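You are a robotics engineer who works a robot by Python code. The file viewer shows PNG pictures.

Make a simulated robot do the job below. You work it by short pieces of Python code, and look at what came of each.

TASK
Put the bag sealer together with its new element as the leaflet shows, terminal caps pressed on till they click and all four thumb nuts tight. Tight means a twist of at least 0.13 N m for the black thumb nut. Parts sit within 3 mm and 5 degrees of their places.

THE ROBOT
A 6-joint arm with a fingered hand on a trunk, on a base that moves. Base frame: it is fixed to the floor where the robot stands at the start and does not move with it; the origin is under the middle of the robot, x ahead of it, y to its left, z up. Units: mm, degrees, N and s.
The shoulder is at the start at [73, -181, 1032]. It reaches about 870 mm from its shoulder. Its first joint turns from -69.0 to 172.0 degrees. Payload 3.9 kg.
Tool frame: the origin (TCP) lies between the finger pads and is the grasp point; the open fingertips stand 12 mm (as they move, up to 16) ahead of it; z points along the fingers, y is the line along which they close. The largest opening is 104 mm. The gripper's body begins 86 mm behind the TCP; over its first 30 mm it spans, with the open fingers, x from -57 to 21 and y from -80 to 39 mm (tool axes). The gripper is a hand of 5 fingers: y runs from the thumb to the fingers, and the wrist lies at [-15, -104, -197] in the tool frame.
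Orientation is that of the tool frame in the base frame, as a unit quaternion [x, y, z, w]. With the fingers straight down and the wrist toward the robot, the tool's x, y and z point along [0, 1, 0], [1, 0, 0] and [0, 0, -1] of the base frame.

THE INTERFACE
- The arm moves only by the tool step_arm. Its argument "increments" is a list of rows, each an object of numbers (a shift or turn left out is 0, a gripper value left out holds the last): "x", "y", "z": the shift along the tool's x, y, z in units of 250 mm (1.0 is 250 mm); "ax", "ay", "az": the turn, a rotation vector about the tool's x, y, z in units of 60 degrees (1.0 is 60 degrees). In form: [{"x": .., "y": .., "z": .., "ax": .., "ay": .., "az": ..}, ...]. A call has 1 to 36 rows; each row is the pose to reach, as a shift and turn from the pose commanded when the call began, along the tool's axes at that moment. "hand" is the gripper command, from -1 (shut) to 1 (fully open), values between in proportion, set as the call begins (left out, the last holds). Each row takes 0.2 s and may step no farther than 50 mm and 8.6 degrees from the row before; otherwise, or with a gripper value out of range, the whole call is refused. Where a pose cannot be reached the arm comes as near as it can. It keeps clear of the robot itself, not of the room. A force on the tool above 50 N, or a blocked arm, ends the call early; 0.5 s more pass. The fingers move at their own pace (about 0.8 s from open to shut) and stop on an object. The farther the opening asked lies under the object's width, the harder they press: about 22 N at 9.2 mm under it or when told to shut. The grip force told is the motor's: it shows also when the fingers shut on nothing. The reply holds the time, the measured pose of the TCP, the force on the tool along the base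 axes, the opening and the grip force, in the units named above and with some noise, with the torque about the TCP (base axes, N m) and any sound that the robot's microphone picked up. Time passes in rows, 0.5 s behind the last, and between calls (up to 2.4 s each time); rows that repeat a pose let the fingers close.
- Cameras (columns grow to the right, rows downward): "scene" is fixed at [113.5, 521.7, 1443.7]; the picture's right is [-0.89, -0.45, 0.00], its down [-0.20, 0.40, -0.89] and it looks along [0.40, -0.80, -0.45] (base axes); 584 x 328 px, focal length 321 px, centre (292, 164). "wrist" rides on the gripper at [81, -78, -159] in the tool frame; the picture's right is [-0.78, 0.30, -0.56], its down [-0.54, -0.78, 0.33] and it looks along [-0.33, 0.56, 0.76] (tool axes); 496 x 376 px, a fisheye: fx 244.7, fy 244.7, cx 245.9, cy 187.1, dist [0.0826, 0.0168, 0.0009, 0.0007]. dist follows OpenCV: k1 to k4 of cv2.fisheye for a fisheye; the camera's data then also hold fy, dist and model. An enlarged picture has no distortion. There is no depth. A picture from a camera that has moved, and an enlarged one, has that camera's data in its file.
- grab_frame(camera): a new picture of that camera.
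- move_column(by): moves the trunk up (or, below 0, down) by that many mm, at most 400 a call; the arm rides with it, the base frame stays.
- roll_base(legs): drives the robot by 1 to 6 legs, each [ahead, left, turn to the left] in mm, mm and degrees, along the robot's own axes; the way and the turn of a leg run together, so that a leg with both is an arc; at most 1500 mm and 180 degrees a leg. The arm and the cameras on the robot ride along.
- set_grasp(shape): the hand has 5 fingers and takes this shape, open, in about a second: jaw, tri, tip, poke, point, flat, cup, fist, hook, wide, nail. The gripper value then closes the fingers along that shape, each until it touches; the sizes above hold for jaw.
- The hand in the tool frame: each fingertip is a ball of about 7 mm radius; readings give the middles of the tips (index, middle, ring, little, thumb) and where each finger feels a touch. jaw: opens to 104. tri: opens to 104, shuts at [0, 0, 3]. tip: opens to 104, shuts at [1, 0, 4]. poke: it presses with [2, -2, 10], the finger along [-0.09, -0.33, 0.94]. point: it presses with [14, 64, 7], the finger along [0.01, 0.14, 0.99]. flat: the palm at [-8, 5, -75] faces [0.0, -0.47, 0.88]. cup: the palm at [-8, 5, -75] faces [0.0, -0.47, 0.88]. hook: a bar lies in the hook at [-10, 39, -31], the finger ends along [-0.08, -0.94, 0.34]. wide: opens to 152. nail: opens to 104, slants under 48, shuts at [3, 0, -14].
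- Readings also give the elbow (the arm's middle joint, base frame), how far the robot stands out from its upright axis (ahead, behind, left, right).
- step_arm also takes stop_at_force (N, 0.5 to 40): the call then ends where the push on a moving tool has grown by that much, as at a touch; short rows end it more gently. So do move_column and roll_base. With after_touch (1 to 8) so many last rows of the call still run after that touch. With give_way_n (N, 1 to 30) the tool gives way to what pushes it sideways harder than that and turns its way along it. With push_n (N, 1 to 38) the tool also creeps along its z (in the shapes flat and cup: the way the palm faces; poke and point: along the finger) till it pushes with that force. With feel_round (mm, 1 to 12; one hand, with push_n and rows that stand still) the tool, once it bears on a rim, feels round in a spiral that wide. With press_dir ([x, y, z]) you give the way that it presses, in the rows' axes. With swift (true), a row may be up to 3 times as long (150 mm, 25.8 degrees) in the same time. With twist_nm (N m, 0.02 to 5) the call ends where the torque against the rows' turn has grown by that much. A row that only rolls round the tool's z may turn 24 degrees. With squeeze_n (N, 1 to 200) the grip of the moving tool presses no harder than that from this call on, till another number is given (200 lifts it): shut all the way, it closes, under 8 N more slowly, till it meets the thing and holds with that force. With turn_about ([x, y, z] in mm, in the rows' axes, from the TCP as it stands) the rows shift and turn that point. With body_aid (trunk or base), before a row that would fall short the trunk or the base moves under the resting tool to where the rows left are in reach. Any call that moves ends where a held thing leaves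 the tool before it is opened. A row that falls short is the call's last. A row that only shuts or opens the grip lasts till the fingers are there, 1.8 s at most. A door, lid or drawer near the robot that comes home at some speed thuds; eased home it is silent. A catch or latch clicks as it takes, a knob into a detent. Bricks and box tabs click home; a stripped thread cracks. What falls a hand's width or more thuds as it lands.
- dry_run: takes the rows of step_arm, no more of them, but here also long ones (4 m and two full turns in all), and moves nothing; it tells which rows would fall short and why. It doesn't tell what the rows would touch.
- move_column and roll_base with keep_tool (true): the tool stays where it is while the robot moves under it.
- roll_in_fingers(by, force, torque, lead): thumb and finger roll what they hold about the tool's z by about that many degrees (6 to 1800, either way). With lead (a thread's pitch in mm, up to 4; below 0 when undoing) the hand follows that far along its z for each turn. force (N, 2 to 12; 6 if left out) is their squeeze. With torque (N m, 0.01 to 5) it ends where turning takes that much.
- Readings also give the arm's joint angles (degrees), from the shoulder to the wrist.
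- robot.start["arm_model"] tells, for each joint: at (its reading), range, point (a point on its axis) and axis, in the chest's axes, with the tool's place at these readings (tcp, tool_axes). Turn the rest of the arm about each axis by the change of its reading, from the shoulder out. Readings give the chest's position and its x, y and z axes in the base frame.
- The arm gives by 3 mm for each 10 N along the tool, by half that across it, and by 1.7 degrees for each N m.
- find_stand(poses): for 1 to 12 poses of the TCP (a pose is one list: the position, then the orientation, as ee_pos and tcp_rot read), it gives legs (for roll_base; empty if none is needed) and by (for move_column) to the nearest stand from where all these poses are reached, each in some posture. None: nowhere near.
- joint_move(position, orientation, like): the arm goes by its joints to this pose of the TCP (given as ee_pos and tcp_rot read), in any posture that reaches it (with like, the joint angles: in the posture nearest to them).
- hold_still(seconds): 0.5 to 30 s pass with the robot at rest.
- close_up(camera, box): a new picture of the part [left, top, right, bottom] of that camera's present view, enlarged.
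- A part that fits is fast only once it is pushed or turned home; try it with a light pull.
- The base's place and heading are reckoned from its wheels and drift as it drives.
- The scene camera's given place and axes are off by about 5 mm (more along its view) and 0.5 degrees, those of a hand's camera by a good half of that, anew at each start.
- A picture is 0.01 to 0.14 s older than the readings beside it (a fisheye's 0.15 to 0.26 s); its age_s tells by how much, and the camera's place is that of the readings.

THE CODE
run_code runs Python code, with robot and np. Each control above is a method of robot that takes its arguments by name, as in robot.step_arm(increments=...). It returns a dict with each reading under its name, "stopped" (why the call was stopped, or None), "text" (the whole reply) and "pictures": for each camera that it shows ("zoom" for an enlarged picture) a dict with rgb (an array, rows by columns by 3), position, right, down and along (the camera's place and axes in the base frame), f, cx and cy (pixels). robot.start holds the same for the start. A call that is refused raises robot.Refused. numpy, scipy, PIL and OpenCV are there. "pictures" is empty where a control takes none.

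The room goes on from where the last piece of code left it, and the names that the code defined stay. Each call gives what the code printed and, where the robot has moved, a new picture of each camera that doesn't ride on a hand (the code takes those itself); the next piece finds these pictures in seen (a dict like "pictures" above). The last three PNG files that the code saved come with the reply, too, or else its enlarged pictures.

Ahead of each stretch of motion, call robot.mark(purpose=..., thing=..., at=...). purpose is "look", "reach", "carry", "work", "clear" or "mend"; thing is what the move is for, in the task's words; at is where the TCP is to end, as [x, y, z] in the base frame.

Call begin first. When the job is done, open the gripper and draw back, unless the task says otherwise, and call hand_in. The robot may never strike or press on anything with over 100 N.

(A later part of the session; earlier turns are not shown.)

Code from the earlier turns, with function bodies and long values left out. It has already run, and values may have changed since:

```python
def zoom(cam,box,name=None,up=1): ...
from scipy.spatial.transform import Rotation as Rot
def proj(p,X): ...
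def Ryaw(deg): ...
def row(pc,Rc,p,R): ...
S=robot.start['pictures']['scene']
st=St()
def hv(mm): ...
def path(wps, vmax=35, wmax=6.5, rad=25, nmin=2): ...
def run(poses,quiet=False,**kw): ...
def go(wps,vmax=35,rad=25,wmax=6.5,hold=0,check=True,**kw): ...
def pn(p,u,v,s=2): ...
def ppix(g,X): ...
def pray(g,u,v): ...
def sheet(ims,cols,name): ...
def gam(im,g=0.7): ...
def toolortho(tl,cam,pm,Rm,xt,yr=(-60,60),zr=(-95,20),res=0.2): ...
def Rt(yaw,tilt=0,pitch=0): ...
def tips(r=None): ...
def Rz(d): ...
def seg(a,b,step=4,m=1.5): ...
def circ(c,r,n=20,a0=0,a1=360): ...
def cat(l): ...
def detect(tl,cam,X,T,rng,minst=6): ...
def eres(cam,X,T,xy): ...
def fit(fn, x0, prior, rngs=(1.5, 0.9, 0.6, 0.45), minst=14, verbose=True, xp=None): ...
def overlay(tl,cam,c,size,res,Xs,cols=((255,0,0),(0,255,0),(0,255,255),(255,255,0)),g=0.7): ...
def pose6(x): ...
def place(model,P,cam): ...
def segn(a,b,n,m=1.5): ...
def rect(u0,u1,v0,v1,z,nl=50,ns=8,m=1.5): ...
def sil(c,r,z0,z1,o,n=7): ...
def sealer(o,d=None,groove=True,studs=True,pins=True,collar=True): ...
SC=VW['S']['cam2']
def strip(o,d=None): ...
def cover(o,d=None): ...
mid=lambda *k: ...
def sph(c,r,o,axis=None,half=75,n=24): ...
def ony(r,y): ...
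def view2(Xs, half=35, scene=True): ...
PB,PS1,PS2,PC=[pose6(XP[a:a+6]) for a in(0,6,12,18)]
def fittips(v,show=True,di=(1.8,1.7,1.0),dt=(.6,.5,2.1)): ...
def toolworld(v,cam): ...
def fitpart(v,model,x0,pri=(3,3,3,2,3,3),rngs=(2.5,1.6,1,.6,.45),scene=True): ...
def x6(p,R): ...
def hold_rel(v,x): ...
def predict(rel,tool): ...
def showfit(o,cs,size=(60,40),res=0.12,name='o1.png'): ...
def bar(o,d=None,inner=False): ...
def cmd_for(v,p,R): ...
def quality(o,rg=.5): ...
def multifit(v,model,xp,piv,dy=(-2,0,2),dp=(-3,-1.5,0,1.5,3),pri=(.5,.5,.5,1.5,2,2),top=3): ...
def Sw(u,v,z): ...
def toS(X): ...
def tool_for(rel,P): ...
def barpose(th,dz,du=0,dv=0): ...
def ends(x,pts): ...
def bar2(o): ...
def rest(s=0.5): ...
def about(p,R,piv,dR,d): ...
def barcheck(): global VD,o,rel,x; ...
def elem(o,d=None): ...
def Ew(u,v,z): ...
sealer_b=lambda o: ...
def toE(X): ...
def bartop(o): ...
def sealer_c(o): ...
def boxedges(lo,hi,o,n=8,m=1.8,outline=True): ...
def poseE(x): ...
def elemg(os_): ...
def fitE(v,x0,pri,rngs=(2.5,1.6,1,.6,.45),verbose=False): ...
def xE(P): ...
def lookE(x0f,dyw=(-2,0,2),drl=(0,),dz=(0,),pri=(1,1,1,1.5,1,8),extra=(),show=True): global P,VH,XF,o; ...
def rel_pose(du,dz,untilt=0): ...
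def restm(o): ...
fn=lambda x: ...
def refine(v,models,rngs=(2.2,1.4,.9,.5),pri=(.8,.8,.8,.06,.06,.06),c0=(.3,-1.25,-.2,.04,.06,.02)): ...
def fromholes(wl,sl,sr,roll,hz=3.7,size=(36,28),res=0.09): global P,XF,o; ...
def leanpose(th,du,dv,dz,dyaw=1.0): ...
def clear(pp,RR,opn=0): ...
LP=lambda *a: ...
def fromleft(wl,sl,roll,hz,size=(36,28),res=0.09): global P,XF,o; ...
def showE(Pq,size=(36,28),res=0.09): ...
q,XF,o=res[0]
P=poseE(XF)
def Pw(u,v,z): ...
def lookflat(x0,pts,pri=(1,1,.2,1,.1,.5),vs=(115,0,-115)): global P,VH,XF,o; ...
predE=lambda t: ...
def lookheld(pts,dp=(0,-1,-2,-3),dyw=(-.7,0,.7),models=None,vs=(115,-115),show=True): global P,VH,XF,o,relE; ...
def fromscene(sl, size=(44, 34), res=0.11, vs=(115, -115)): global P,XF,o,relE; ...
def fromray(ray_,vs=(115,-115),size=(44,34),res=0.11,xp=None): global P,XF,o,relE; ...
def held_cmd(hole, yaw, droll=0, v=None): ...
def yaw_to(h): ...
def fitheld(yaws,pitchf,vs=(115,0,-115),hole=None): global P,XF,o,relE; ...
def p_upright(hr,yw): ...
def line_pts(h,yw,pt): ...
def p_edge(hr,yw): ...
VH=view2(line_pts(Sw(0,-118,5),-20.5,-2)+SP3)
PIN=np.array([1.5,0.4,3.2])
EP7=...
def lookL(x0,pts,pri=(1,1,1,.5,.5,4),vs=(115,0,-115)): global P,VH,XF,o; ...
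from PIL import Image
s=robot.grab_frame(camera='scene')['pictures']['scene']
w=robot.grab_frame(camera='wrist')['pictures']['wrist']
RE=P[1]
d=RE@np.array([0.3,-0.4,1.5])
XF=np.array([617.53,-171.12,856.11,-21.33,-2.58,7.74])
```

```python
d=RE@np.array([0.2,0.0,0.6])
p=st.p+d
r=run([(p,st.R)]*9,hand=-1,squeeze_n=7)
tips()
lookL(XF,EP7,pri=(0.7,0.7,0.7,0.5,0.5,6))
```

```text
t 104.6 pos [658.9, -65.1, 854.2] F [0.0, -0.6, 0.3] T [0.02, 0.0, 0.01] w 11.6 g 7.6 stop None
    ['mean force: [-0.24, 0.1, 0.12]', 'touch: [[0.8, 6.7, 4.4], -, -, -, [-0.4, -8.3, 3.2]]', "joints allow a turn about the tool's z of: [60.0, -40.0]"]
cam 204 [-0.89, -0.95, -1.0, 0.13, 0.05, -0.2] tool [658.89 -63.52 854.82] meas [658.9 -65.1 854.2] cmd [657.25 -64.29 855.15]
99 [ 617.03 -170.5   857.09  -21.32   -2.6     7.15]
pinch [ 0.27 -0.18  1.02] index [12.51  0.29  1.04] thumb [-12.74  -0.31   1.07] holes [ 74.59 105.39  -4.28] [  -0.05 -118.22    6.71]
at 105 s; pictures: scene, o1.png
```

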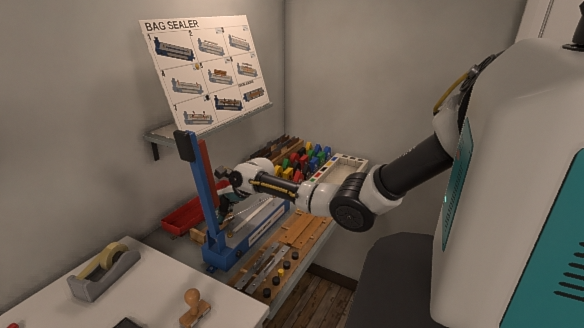

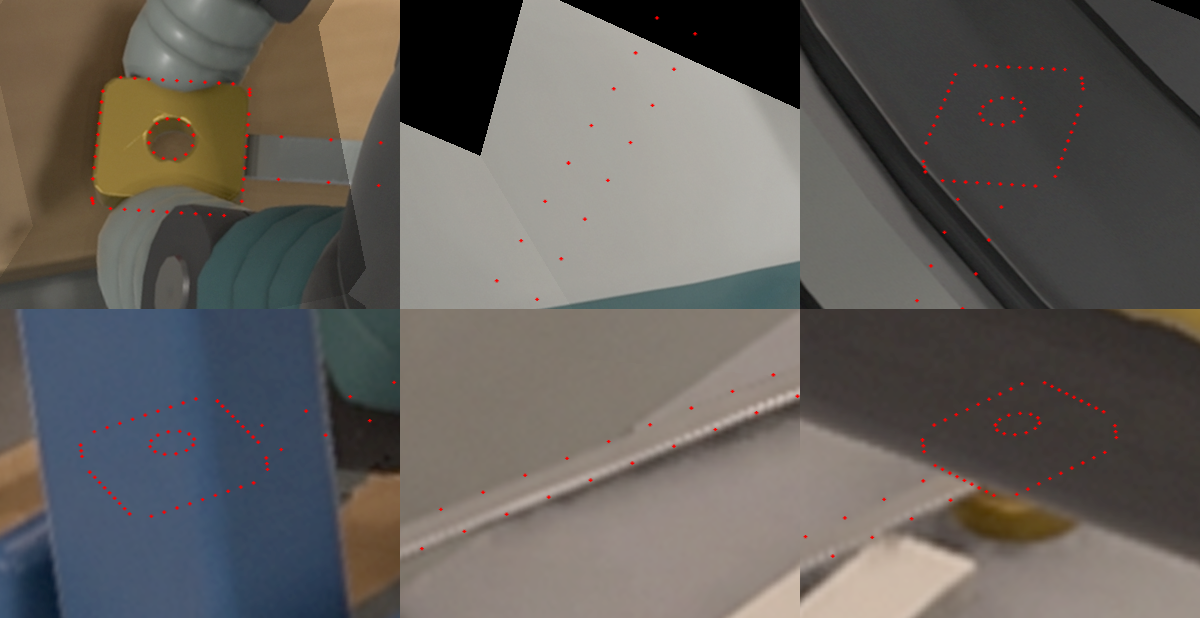

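```python
HR=Sw(0,-118,5.6)
def Pel(yaw,zL,roll):
    pit=np.degrees(np.arcsin((zL-5.6)/236))
    p,R=poseE(np.array([0,0,0,yaw,pit,roll]))
    return HR+R@np.array([0,118,0]),R
tp,tR=VH['tool']
# tool pose relative to the element, referred to the held (left) hole
hl=Pw(0,118,0)
rel_p=P[1].T@(tp-hl); rel_R=P[1].T@tR
def cmdE(yaw,zL,roll,v=None,dp=0):
    p,R=Pel(yaw,zL,roll); h=p+R@np.array([0,118,0])
    R2=R@Rot.from_rotvec([np.radians(dp),0,0]).as_matrix()
    return cmd_for(v or VH,h+R2@rel_p,R2@rel_R)
print(toS(hl), toS(Pel(-21.32,-4.28,7.15)[0]+Pel(-21.32,-4.28,7.15)[1]@np.array([0,118,0])))
wps=[cmdE(-21.3,8,5,dp=0.5),cmdE(-19.5,23,2,dp=1),cmdE(-15,30,0,dp=1),cmdE(-9,31,0,dp=1),cmdE(-4.0,30.5,0,dp=1),cmdE(-2.85,28,0,dp=1),cmdE(-2.85,23,0,dp=1)]
for p,R in wps:
    cam=p+R@np.array([85,-85,-169]); print(toS(p).round(1),cam.round(0), R[:,2].round(2))
d=robot.dry_run(increments=[row(st.p,st.R,p,R) for p,R in wps]); print(d['text'])
```

```text
[ 74.59 105.39  -4.28] [ 74.65 105.65  -4.58]
[ 72.1 102.   10.9] [ 584.  -56. 1061.] [ 0.16  0.53 -0.83]
[ 64.8 103.4  25.7] [ 563.  -66. 1070.] [ 0.21  0.58 -0.79]
[ 46.9 107.3  32.7] [ 538.  -72. 1073.] [ 0.2   0.61 -0.77]
[ 23.  111.   33.8] [ 516.  -77. 1074.] [ 0.13  0.63 -0.77]
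[  2.9 112.3  33.4] [ 498.  -83. 1073.] [ 0.08  0.63 -0.77]
[ -1.8 112.6  31. ] [ 495.  -82. 1071.] [ 0.06  0.63 -0.78]
[ -1.8 113.1  26. ] [ 495.  -77. 1067.] [ 0.06  0.61 -0.79]
every row is in reach
fingertips at the last pose, as now bent (base frame): [[596.0, -47.0, 878.0], [578.0, -92.0, 922.0], [575.0, -109.0, 918.0], [573.0, -121.0, 913.0], [571.0, -46.0, 878.0]]
at 105 s; pictures: scene
```

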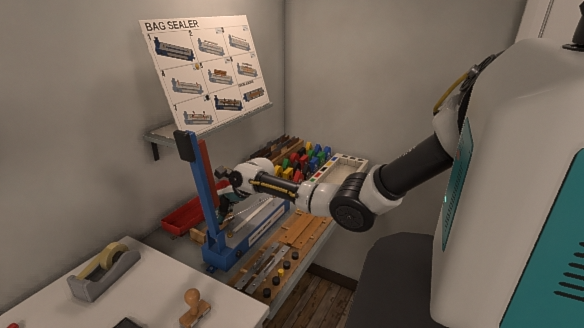

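```python
robot.mark(purpose='carry',thing='new element',at=wps[-1][0].round(0).tolist())
go(wps,vmax=9,rad=6,wmax=3,hold=3,stop_at_force=4)
tips()
EP8=[Sw(0,118,24),Sw(0,80,20),Sw(0,40,17),Sw(0,-118,8),Sw(0,118,3),Sw(26,70,5),Sw(-26,70,5),Sw(30,150,0),Sw(-30,150,0),Sw(38,110,0),Sw(-38,110,0),Sw(-38,70,0),Sw(-38,30,0),Sw(0,0,10),EP7[12],EP7[13],EP7[14]]
Pt=Pel(-2.85,23,0)
XF=xE(Pt); print(XF)
lookL(XF,EP8,pri=(1,1,1,0.5,0.5,6))
```

```text
t 109.6 pos [584.2, -49.8, 880.8] F [0.7, 0.6, 0.0] T [-0.01, -0.01, 0.03] w 11.6 g 6.7 stop None
    ['mean force: [0.19, 0.28, -0.49]', 'touch: [[0.8, 5.3, 4.0], -, -, -, [0.0, -7.7, 2.9]]', "joints allow a turn about the tool's z of: [120.0, -50.0]"]
[ 580.08 -162.56  870.03   -2.85    4.23    0.  ]
cam 182 [-0.11, -1.38, 1.25, 0.04, 0.01, -0.11] tool [585.53 -48.52 881.47] meas [584.2 -49.8 880.8] cmd [583.85 -49.16 881.69]
113 [ 580.25 -162.86  870.44   -2.51    4.46    0.82]
pinch [ 0.8  -0.04  0.25] index [13.03  0.43  0.4 ] thumb [-12.22  -0.18   0.16] holes [ -0.44 117.02  23.95] [   0.88 -118.26    5.52]
at 110 s; pictures: scene, o1.png
```

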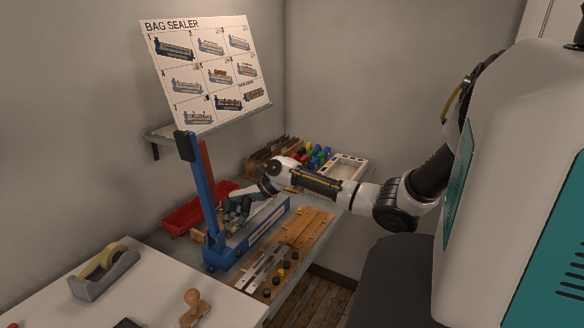

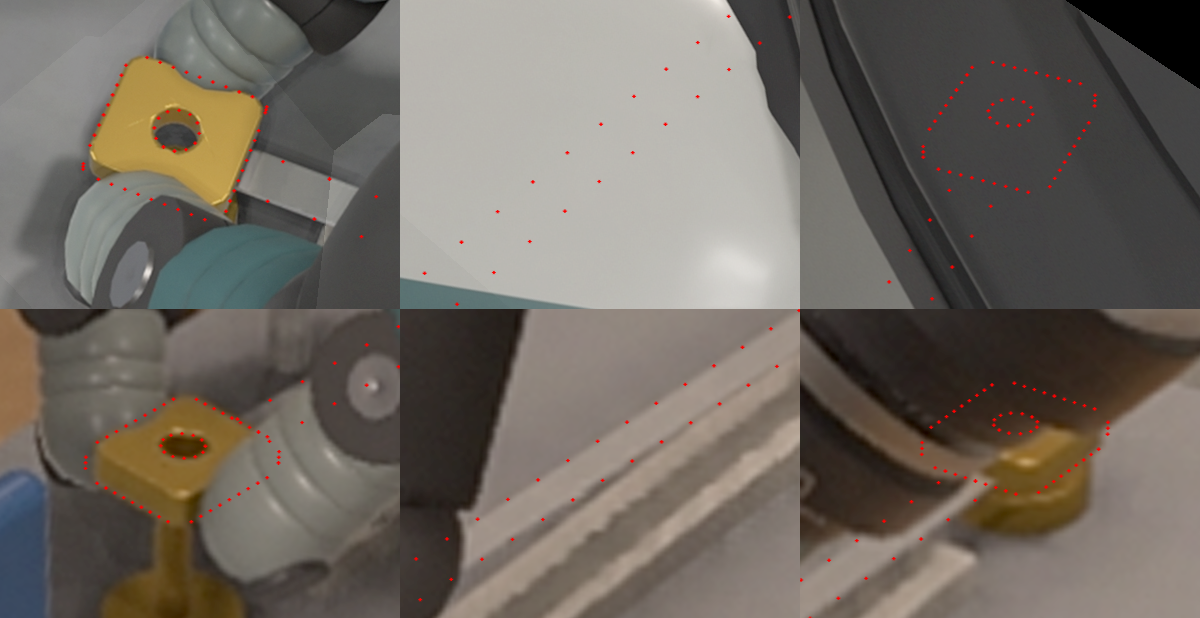

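```python
tp,tR=VH['tool']; hl=Pw(0,118,0)
rel_p=P[1].T@(tp-hl); rel_R=P[1].T@tR
def cmdH(h,zL):
    pit=np.degrees(np.arcsin((zL-5.6)/236))
    _,R=poseE(np.array([0,0,0,-2.7,pit,0.4]))
    return cmd_for(VH,Sw(h[0],h[1],zL)+R@rel_p,R@rel_R)
wps=[cmdH((0.1,117.9),21),cmdH((0.1,118),17),cmdH((0.1,118),11)]
for p,R in wps: print(toS(p).round(1))
print(toS(st.p))
go(wps,vmax=3.0,rad=1,wmax=1.5,hold=3,stop_at_force=3)
tips()
XF=xE(Pel(-2.85,11,0))
EP8[0]=Sw(0,118,12);EP8[1]=Sw(0,80,10);EP8[2]=Sw(0,40,9)
lookL(XF,EP8,pri=(1,1,1,0.5,0.5,6))
```

```text
[ -1.3 114.   23.1]
[ -1.3 114.2  19.2]
[ -1.3 114.2  13.2]
[ -1.78 113.11  26.02]
t 111.8 pos [586.3, -48.1, 868.1] F [0.5, 0.2, -0.7] T [0.03, 0.01, 0.01] w 10.2 g 6.8 stop None
    ['mean force: [-0.08, 0.06, -0.03]', 'touch: [[1.5, 6.4, 4.1], -, -, -, [1.0, -8.4, 3.3]]', "joints allow a turn about the tool's z of: [120.0, -50.0]"]
cam 177 [-0.42, -1.55, 0.42, 0.04, -0.14, 0.01] tool [586.17 -47.88 867.52] meas [586.3 -48.1 868.1] cmd [584.48 -48.11 868.92]
99 [ 579.05 -162.23  864.93   -3.54    0.14    3.57]
pinch [ 0.54 -0.39  0.56] index [12.73  0.21  1.42] thumb [-11.94  -0.84   0.88] holes [  0.38 117.95   9.55] [  -2.44 -118.04    8.92]
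at 112 s; pictures: scene, o1.png
```

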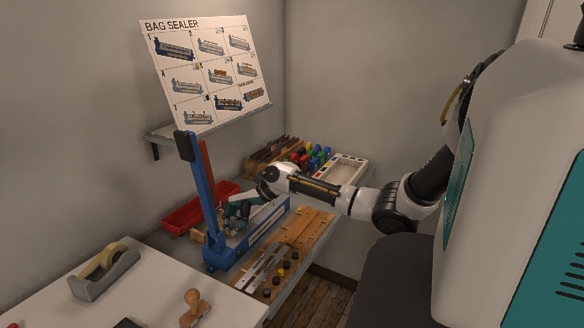

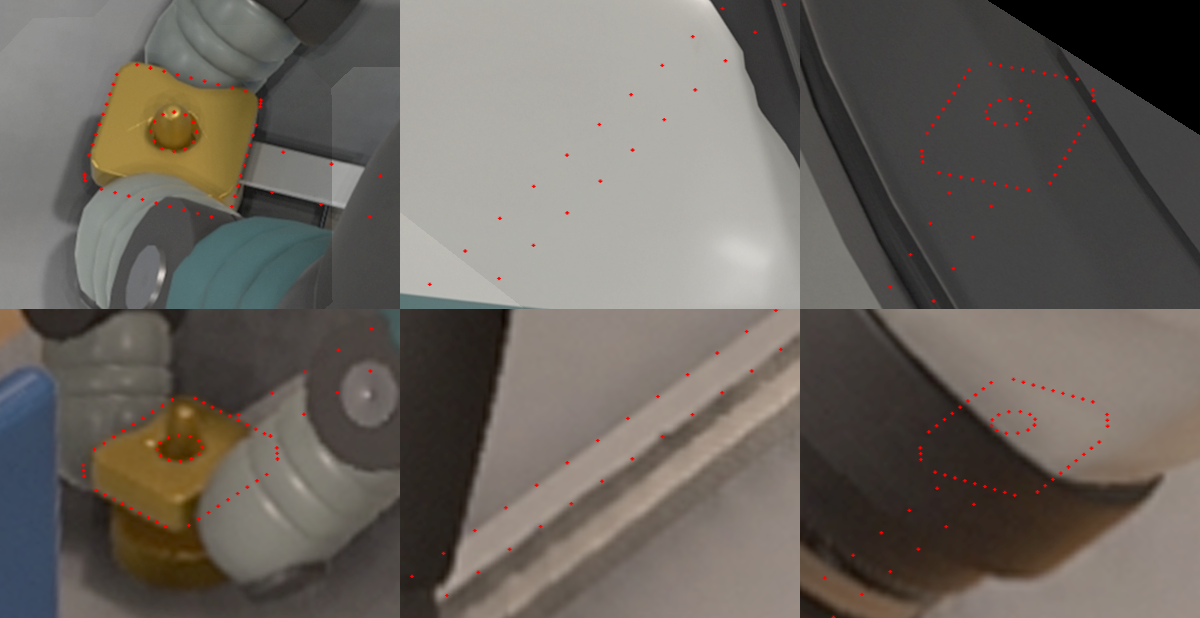

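```python
def sproj(X):
    return proj(S,np.array(X,float))
try:
    print(sproj([413.8,-25.2,815]))
except Exception as e: print('err',e)
import inspect
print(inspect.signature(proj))
ims=[]
for X in ([413.8,-25.2,813],[491.0,-299.8,813],[410.9,5.3,813],[412,-55.3,813]):
    uv=np.array(sproj(X)).ravel()
    b=[int(uv[0]-16),int(uv[1]-12),int(uv[0]+16),int(uv[1]+12)]
    z=robot.close_up(camera='scene',box=b)['pictures']['zoom']
    print(z['rgb'].shape,b)
    ims.append(np.array(Image.fromarray(z['rgb']).resize((560,420),Image.LANCZOS)))
Image.fromarray(np.vstack([np.hstack(ims[:2]),np.hstack(ims[2:])])).save('a.png')
z=robot.close_up(camera='scene',box=[160,62,212,100])['pictures']['zoom']
Image.fromarray(z['rgb']).resize((1040,760),Image.LANCZOS).save('b.png')
z=robot.close_up(camera='scene',box=[172,84,268,130])['pictures']['zoom']
Image.fromarray(z['rgb']).resize((1344,644),Image.LANCZOS).save('c.png')
```

```text
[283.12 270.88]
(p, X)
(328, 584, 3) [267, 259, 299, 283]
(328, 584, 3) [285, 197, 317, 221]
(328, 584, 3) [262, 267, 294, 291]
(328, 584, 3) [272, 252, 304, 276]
at 112 s; pictures: a.png, b.png, c.png
```

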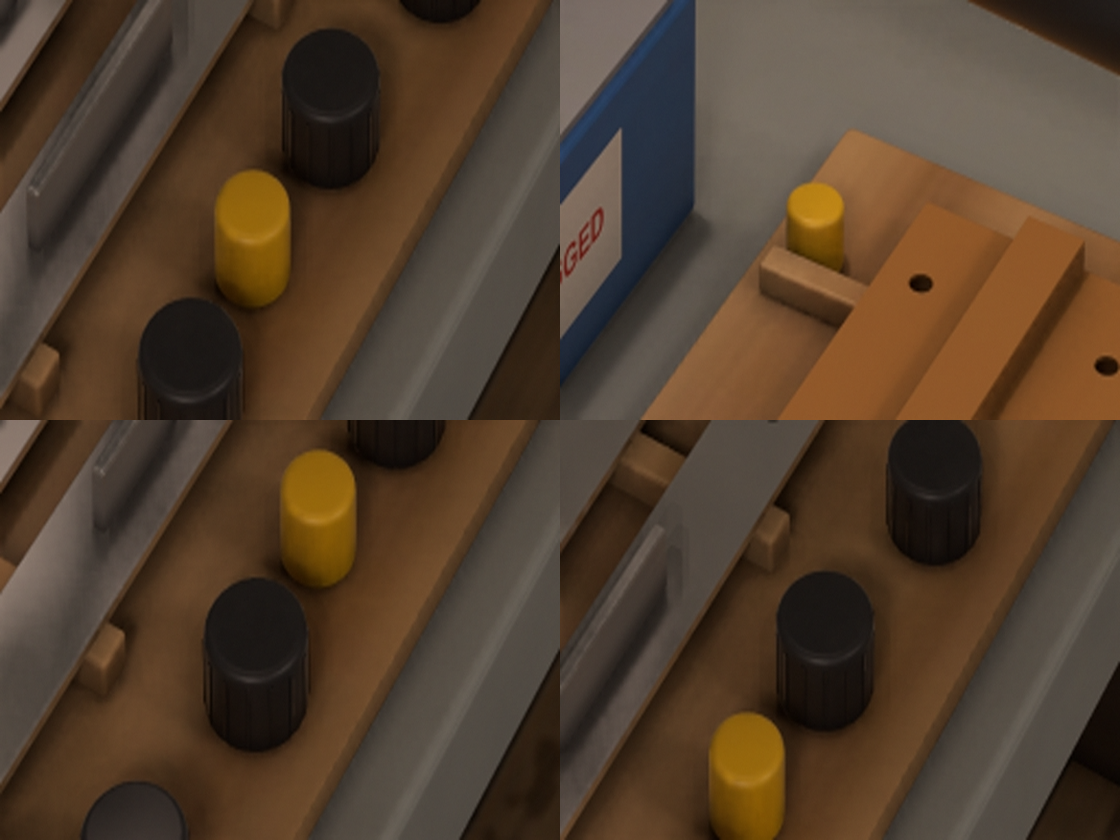

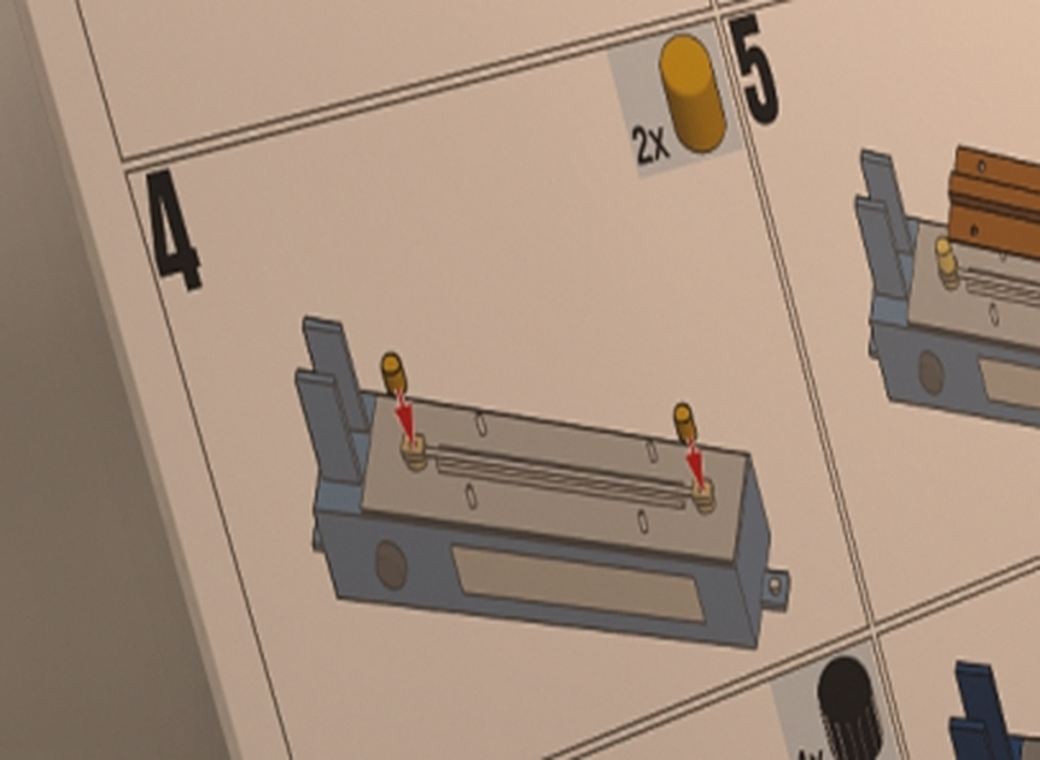

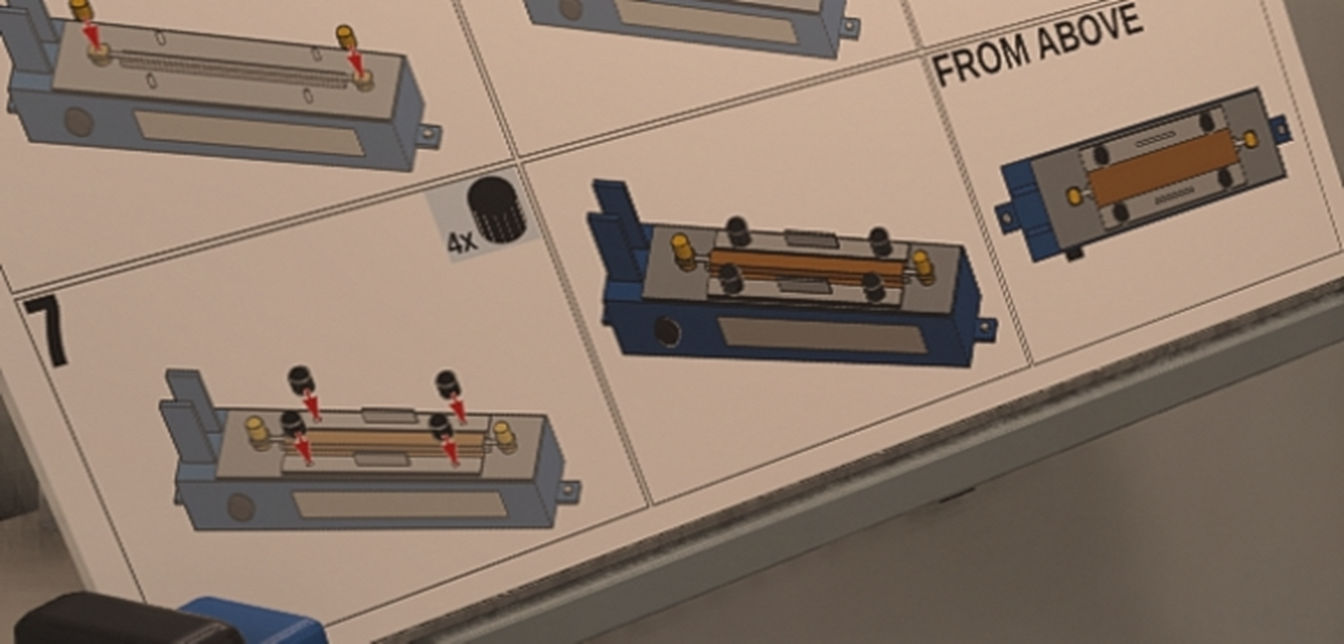

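```python
print(len(o),[ (type(t[0]),type(t[1]),np.shape(t[2]),np.shape(t[3])) for t in o])
print(type(SC), SC.keys() if isinstance(SC,dict) else SC)
print(VH.keys(), type(VH['cam2']))
a=circ((0,0,5),7,n=4); print(a)
a=sil((0,0,0),7,0,10,np.array([100.,0,100]),n=2) ; print(a)
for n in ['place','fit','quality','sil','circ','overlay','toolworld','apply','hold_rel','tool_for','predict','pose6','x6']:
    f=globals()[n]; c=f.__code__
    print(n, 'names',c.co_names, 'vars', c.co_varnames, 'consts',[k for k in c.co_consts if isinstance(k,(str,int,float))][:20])
```

```text
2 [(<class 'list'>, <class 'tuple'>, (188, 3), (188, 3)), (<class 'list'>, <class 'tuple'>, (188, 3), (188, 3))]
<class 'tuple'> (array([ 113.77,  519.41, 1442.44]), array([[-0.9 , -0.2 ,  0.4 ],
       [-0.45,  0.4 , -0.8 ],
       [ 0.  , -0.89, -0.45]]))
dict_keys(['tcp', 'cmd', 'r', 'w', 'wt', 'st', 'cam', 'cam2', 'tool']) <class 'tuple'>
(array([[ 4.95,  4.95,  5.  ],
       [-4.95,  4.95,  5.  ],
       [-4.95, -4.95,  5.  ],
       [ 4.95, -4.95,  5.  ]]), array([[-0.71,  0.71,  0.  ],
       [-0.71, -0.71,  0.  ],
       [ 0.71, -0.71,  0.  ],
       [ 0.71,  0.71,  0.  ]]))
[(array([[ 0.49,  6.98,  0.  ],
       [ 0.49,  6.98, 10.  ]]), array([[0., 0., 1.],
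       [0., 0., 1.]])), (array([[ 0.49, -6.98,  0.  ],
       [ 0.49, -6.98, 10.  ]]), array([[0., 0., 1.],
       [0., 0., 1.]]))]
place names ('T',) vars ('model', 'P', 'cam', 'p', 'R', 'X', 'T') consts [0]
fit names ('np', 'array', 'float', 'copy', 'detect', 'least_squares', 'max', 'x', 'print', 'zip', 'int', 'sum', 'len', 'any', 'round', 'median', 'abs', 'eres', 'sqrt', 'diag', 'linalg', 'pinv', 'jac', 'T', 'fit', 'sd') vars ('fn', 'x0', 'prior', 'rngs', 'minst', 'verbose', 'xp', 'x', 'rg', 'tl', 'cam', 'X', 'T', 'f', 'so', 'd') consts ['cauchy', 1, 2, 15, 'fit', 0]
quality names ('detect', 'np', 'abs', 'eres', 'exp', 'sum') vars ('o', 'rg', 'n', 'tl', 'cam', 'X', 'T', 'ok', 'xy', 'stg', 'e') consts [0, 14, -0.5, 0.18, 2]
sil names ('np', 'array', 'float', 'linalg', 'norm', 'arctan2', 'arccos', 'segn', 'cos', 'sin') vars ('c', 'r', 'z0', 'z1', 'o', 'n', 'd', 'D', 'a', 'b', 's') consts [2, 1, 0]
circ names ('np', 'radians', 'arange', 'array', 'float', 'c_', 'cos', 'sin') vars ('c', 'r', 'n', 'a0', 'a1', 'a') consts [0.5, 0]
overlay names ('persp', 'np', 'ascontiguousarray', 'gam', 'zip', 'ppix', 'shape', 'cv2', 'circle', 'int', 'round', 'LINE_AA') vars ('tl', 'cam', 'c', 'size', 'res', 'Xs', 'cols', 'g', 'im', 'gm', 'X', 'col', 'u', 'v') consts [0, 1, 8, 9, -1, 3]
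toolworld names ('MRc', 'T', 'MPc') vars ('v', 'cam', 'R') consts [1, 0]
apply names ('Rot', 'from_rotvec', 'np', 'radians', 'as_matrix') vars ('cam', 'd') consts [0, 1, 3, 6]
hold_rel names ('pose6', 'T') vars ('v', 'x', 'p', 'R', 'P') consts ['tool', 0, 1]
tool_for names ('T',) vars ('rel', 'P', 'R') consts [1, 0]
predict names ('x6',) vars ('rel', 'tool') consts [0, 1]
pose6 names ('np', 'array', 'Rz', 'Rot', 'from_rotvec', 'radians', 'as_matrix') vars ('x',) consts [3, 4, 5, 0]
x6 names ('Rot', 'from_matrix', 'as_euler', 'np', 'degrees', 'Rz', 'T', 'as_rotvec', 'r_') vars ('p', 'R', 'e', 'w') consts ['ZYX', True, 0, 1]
at 112 s; pictures: none, as the robot has not moved
```

```python
def cylm(r,h,e=0.35,ntop=12,nbot=10,nside=6,top=True,bot=True):
    # origin at the bottom centre, z up; outline as seen from o (model frame)
    def m(o):
        a=np.degrees(np.arctan2(o[1],o[0])); L=list(sil((0,0,0),r,1.5,h-1.5,o,n=nside))
        if top: L.append(circ((0,0,h-e),r-e,n=ntop,a0=a+105,a1=a+255))
        if bot: L.append(circ((0,0,e),r-e,n=nbot,a0=a-75,a1=a+75))
        return cat(L)
    return m
def stiles(Xs,hw=24,hh=14):
    out=[]
    for X in Xs:
        uv=np.array(proj(S,np.array(X,float))).ravel()
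        out.append(zoom('scene',[int(uv[0]-hw),int(uv[1]-hh),int(uv[0]+hw),int(uv[1]+hh)]))
    return out
items={'capL':(413.8,-25.2,819.4,7.5),'capR':(491.0,-299.8,820.3,7.5),'n1':(413.0,47.6,820.1,10),'n2':(410.9,5.3,820.6,10),'n3':(412.0,-55.3,820.6,10),'n4':(407.5,-97.1,820.4,10)}
ims=[];res={}
for k,(x,y,z,r) in items.items():
    tl=stiles([(x,y,z-7)],48,27)
    def fn(q):
        X,T=place(cylm(q[2],q[3]),(np.array([q[0],q[1],805.6]),np.eye(3)),SC)
        return [(tl,SC,X,T)]
    q=fit(fn,[x,y,r,z-805.6],[3,3,1,3],rngs=(2.5,1.6,1,0.6,0.45),verbose=False,minst=8)
    res[k]=q; print(k,np.round(q,2),np.round(fit.sd,2))
    ims.append(overlay(tl,SC,np.array([x,y,z-7]),(40,40),0.1,[fn(q)[0][2]]))
sheet(ims,3,'o1.png')
```

```text
capL [413.88 -25.02   7.55  13.86] [0.06 0.08 0.04 0.14]
capR [ 491.1  -299.4     7.3    15.56] [0.08 0.14 0.05 0.14]
n1 [413.02  48.14  10.14  14.51] [0.07 0.1  0.06 0.21]
n2 [411.16   5.27  10.25  14.14] [0.06 0.09 0.05 0.17]
n3 [411.96 -55.22  10.03  14.6 ] [0.06 0.1  0.05 0.16]
n4 [407.44 -97.02  10.01  14.61] [0.07 0.09 0.06 0.17]
at 112 s; pictures: o1.png
```

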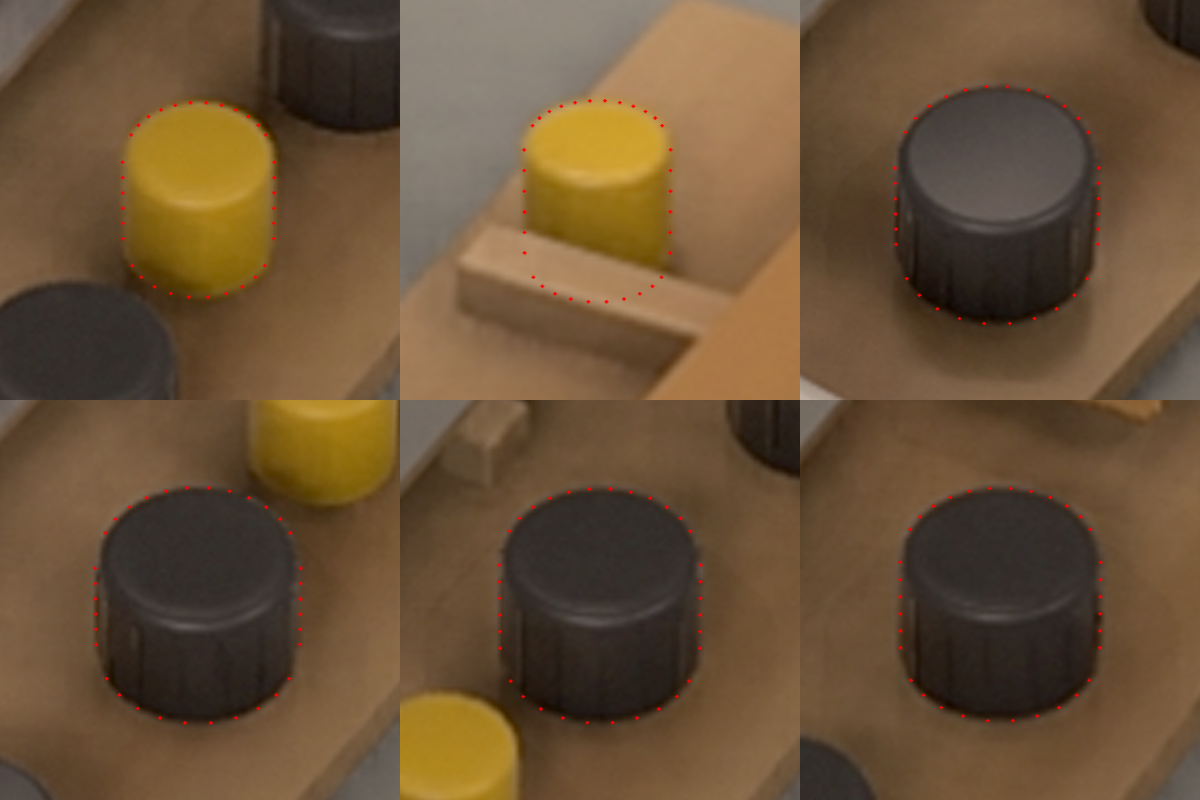

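```python
robot.mark(purpose='clear',thing='new element',at=(st.p+np.array([0,0,28])).round(0).tolist())
r=run([(st.p,st.R)]*5,hand=hv(20))
tips()
XF=xE(Pel(-2.85,5,0))
lookL(XF,EP8,pri=(1,1,1,0.5,0.5,6))
```

```text
t 113.6 pos [586.3, -48.2, 868.3] F [-0.1, 0.5, 0.6] T [0.03, -0.04, 0.04] w 18.3 g 0.0 stop None
    ['mean force: [-0.14, 0.02, 0.09]', "joints allow a turn about the tool's z of: [120.0, -50.0]"]
cam 175 [-1.18, -1.77, 0.15, -0.0, 0.04, -0.15] tool [586.13 -47.97 868.03] meas [586.3 -48.2 868.3] cmd [584.48 -48.11 868.92]
100 [ 580.58 -162.26  860.76   -2.93    0.03   -4.53]
pinch [ 0.68 -0.55  5.38] index [18.88 -1.62  2.26] thumb [-15.1  -0.9   6.7] holes [  0.63 118.     5.15] [   0.32 -118.      4.97]
at 114 s; pictures: scene, o1.png
```

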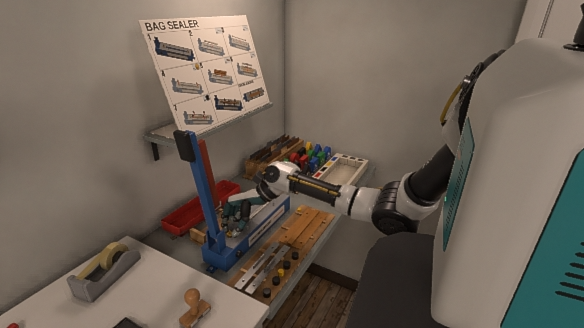

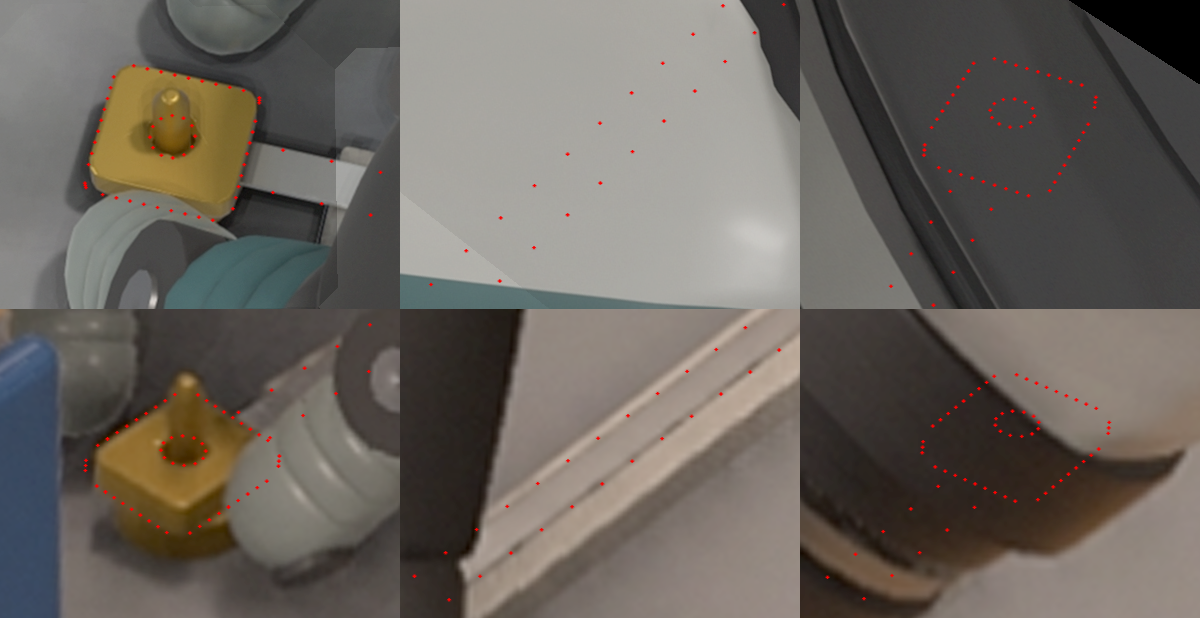

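```python
CAPL=np.array([413.9,-25.0,805.6]); CAPR=np.array([491.1,-299.6,805.8])
OFF=np.array([1.5,0.4,0.0])
Rg=Ryaw(35)
hov=CAPL+np.array([0,0,10.7+24])-Rg@PIN-OFF
from scipy.spatial.transform import Slerp
def slerp(Ra,Rb,t): return Slerp([0,1],Rot.from_matrix([Ra,Rb]))(t).as_matrix()
p1=st.p+np.array([-1,0,30])
p2=np.array([500,-42,898.]); p3=hov+np.array([8,0,28])
wps=[(p1,st.R),(p2,slerp(st.R,Rg,0.55)),(p3,Rg),(hov,Rg)]
for p,R in path(wps,vmax=28,wmax=7,rad=20):
    print(p.round(0),(p+R@np.array([85,-85,-169])).round(0))
d=robot.dry_run(increments=[row(st.p,st.R,p,R) for p,R in wps]); print(d['text'])
```

```text
[584. -48. 879.] [ 494.  -66. 1065.]
[580. -48. 896.] [ 490.  -65. 1082.]
[562. -47. 899.] [ 469.  -57. 1084.]
[542. -45. 898.] [ 447.  -49. 1083.]
[522. -44. 898.] [ 424.  -42. 1081.]
[502. -42. 897.] [ 400.  -35. 1077.]
[480. -38. 891.] [ 373.  -27. 1069.]
[457. -34. 883.] [ 346.  -18. 1058.]
[434. -29. 876.] [ 318.  -10. 1047.]
[419. -27. 862.] [ 300.   -6. 1031.]
[414. -27. 848.] [ 296.   -6. 1017.]
[413. -27. 844.] [ 295.   -6. 1013.]
every row is in reach
fingertips at the last pose, as now bent (base frame): [[428.0, -17.0, 838.0], [415.0, -36.0, 896.0], [423.0, -51.0, 904.0], [429.0, -62.0, 909.0], [400.0, -37.0, 840.0]]
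at 114 s; pictures: scene
```

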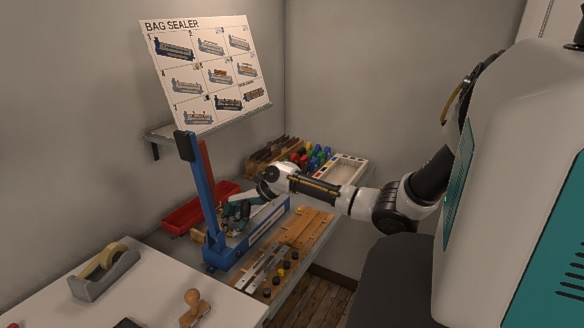

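```python
robot.mark(purpose='reach',thing='terminal cap (left)',at=(hov-np.array([0,0,24])).round(0).tolist())
go(wps,vmax=28,wmax=7,rad=20,hold=3,hand=hv(19))
tips()
s=robot.grab_frame(camera='scene')['pictures']['scene']; w=robot.grab_frame(camera='wrist')['pictures']['wrist']
Image.fromarray(w['rgb']).resize((992,752),Image.LANCZOS).save('b.png')
z=robot.close_up(camera='scene',box=[215,180,311,290])['pictures']['zoom']
print(z['rgb'].shape)
Image.fromarray(z['rgb']).resize((1168,656),Image.LANCZOS).save('a.png')
```

```text
t 117.2 pos [412.0, -27.1, 843.0] F [0.3, 0.8, 0.2] T [0.02, -0.01, 0.02] w 21.6 g 0.0 stop None
    ['mean force: [-0.03, 0.19, -0.01]', "joints allow a turn about the tool's z of: [40.0, -80.0]"]
(328, 584, 3)
at 117 s; pictures: scene, b.png, a.png
```

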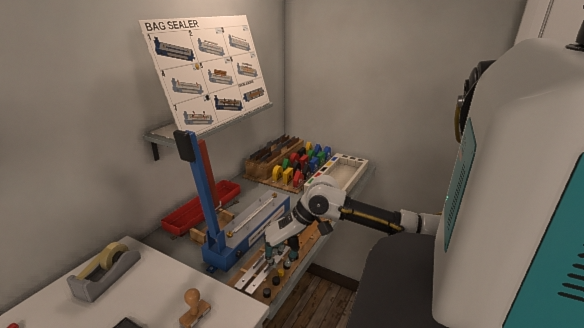

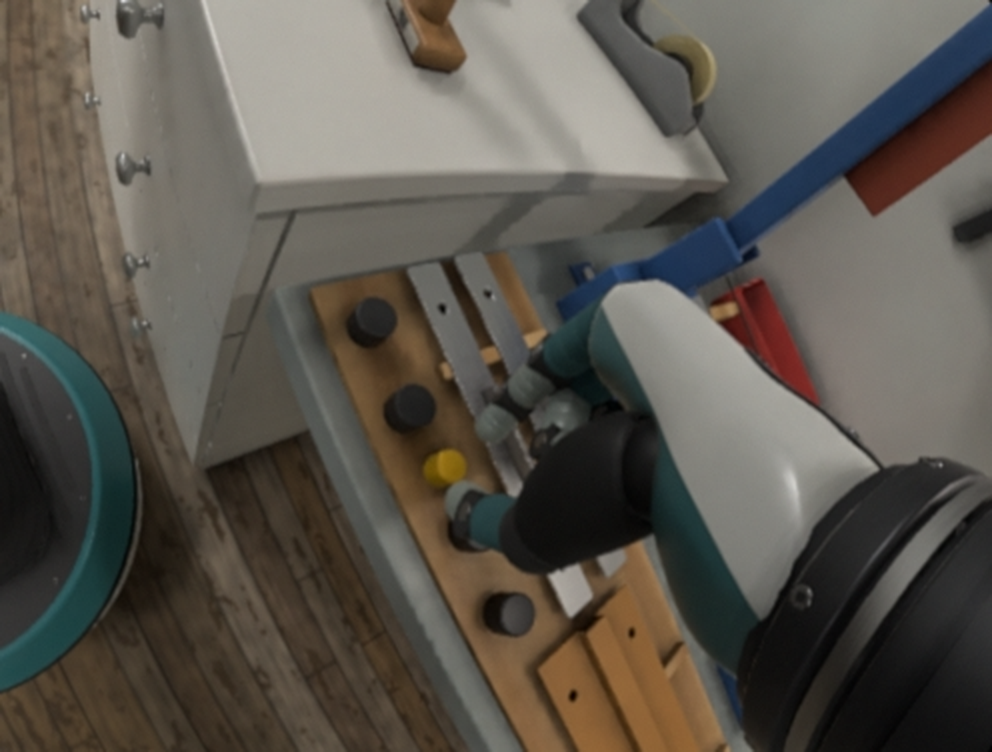

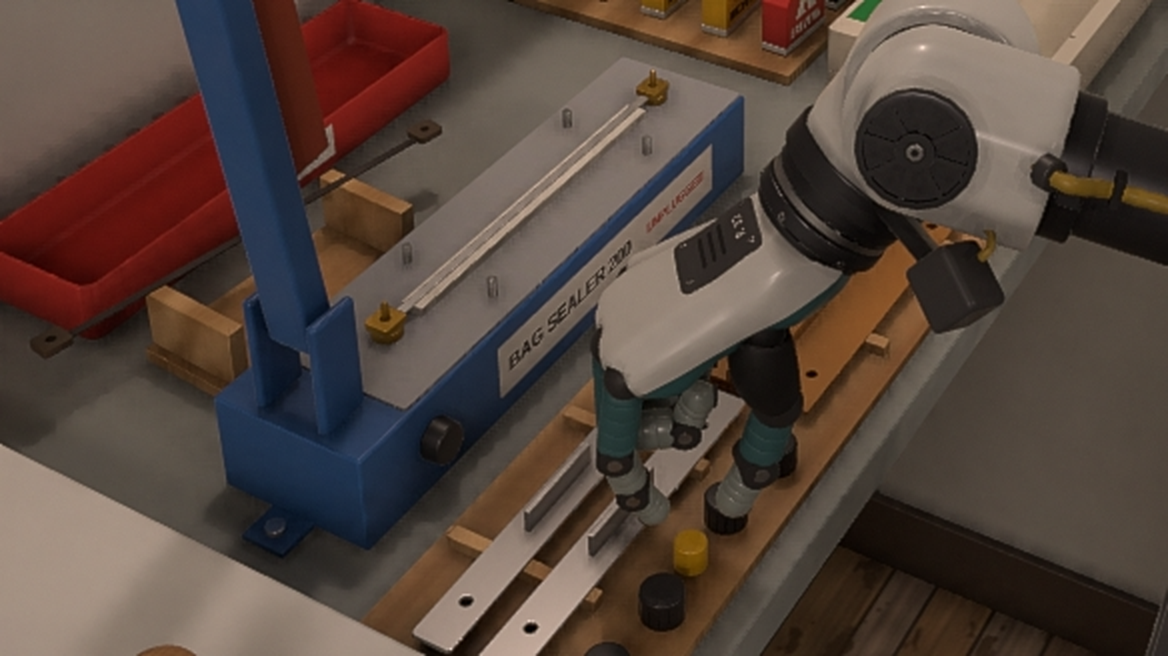

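```python
I3=np.eye(3)
NUT={k:np.array([res[k][0],res[k][1],805.6]) for k in ('n1','n2','n3','n4')}
nutm=cylm(10.05,14.6); capm=cylm(7.5,14.0)
pts=[CAPL+[0,0,7]]+[NUT[k]+[0,0,7] for k in NUT]+[np.array([452,44,815.]),np.array([485,42,815.]),np.array([449,5,815.]),np.array([446,-110,815.]),np.array([415,-150,814.]),np.array([460,-150,814.]),np.array([412,-200,814.])]
v=view2(pts)
MOD=[(strip,PS1),(strip,PS2),(cover,PC)]+[(nutm,(NUT[k],I3)) for k in ('n1','n2','n4')]+[(capm,(CAPL,I3))]
refine(v,MOD)
def ovl(v,mods,cs,size=(60,45),res=0.15,name='o1.png',scene=True):
    ims=[]
    for tl,cam in ((v['wt'],v['cam2']),(v['st'],SC))[:2 if scene else 1]:
        X=np.vstack([place(m,P_,cam)[0] for m,P_ in mods])
        for c in cs: ims.append(overlay(tl,cam,np.array(c,float),size,res,[X]))
    sheet(ims,len(cs),name)
ovl(v,MOD,[CAPL+[0,0,7],NUT['n1']+[20,0,7],[425,-140,814]],size=(70,60),res=0.18)
tp,tR=v['tool']; print('pinch',tp+tR@PIN, 'cap',CAPL)
ft=np.array(st.r['fingertips']); print(ft[0],ft[4])
fittips(v)
```

```text
cam 321 [-0.13, -0.13, 0.57, 0.19, 0.22, 0.02] tool [413.01 -27.97 842.72] meas [412.  -27.1 843. ] cmd [412.93 -26.86 843.5 ]
pinch [412.49 -26.53 839.51] cap [413.9 -25.  805.6]
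[-0.1 16.8  3.9] [  0.1 -17.6   3.2]
tip [427.22 -17.26 839.2 ] pred [427.16 -15.92 837.84]
tip [398.79 -37.28 840.12] pred [398.68 -37.31 837.39]
at 117 s; pictures: o1.png, o2.png
```

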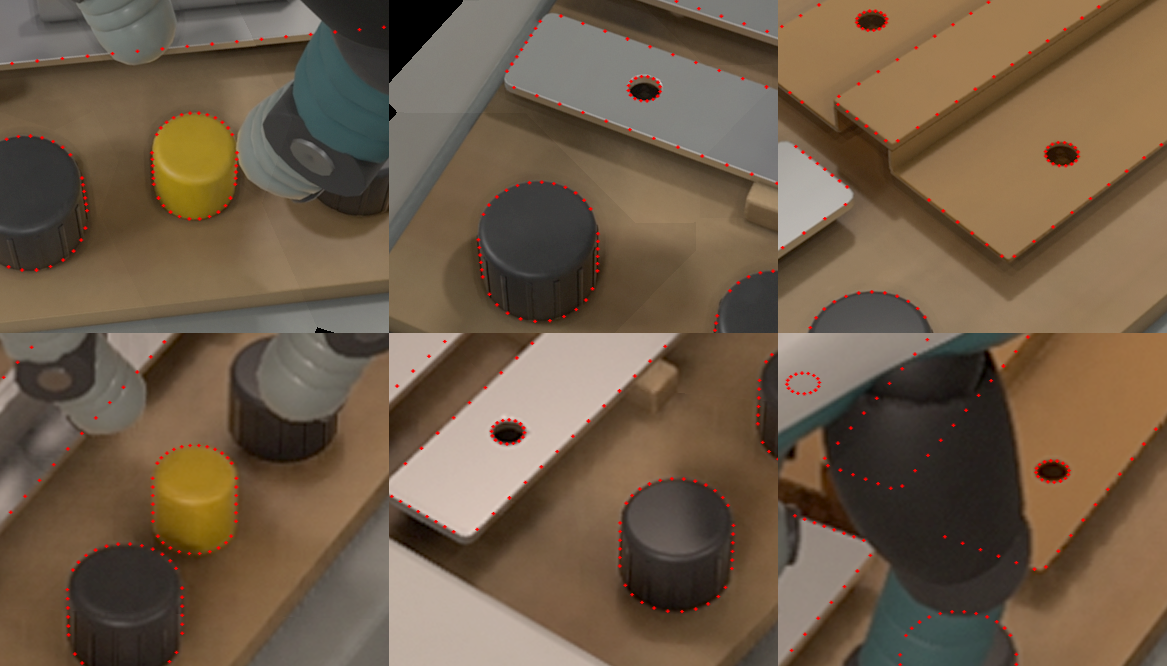

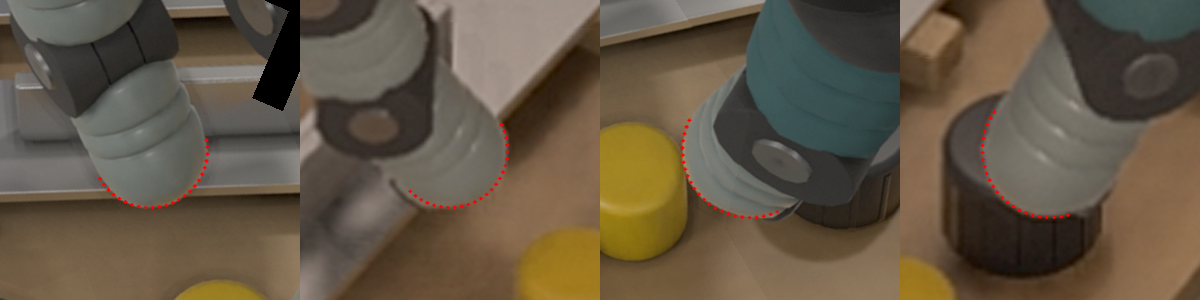

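```python
PC2=np.array([0.8,0.5,3.1])
tp,tR=v['tool']
want=CAPL+np.array([0,0,10.6])
pg,Rg2=cmd_for(v,want-tR@PC2,tR)
print(pg,st.p)
go([(np.r_[pg[:2],pg[2]+12],Rg2),(pg,Rg2)],vmax=9,rad=5,hold=3,stop_at_force=3)
v=view2(pts); refine(v,MOD)
tp,tR=v['tool']; print('pinch',tp+tR@PC2, 'want',want)
ovl(v,MOD,[CAPL+[0,0,7]],size=(70,60),res=0.12)
_=fittips(v,show=False)
```

```text
[413.85 -24.81 820.08] [412.93 -26.86 843.5 ]
t 119.1 pos [415.3, -24.5, 819.3] F [0.6, -0.1, 0.1] T [0.04, 0.0, -0.02] w 21.9 g 0.0 stop None
    ['mean force: [0.06, 0.12, -0.09]', "joints allow a turn about the tool's z of: [40.0, -80.0]"]
cam 297 [0.42, 0.04, 1.95, 0.16, 0.11, -0.05] tool [416.59 -25.6  818.36] meas [415.3 -24.5 819.3] cmd [413.85 -24.81 820.08]
pinch [416.55 -24.68 815.25] want [413.9 -25.  816.2]
tip [430.75 -14.87 814.74] pred [430.72 -13.54 813.46]
tip [402.34 -34.97 815.67] pred [402.27 -34.96 813.03]
at 119 s; pictures: scene, o1.png
```

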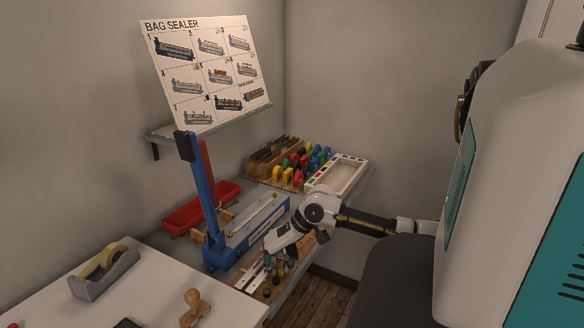

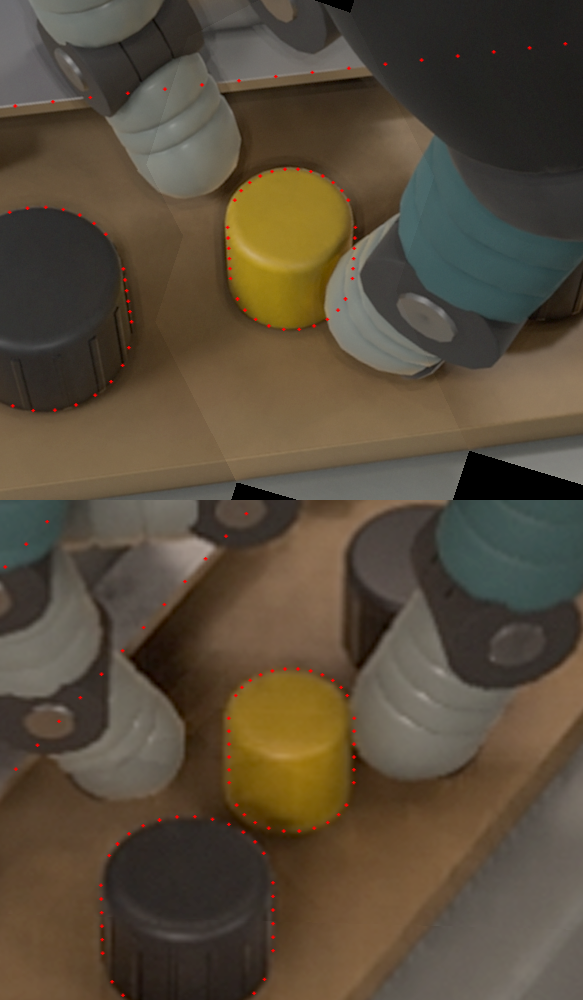

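```python
go([(st.p+np.array([-2.4,0,0.8]),st.R)],vmax=5,hold=2)
v=view2(pts); refine(v,MOD)
tp,tR=v['tool']; print('pinch',tp+tR@PC2, 'want',want)
ovl(v,MOD,[CAPL+[0,0,7]],size=(70,60),res=0.12)
_=fittips(v,show=False)
```

```text
t 120.4 pos [411.8, -24.2, 820.2] F [1.2, 0.5, -0.9] T [0.01, 0.02, 0.01] w 21.9 g 0.0 stop None
    ['mean force: [0.04, 0.28, -0.25]', "joints allow a turn about the tool's z of: [40.0, -80.0]"]
cam 293 [1.06, 1.32, 1.25, 0.47, 0.29, -0.07] tool [413.91 -26.17 819.57] meas [411.8 -24.2 820.2] cmd [411.45 -24.81 820.88]
pinch [413.88 -25.24 816.47] want [413.9 -25.  816.2]
tip [427.73 -15.36 815.84] pred [428.05 -14.1  814.73]
tip [399.63 -35.61 816.6 ] pred [399.6  -35.52 814.2 ]
at 120 s; pictures: scene, o1.png
```

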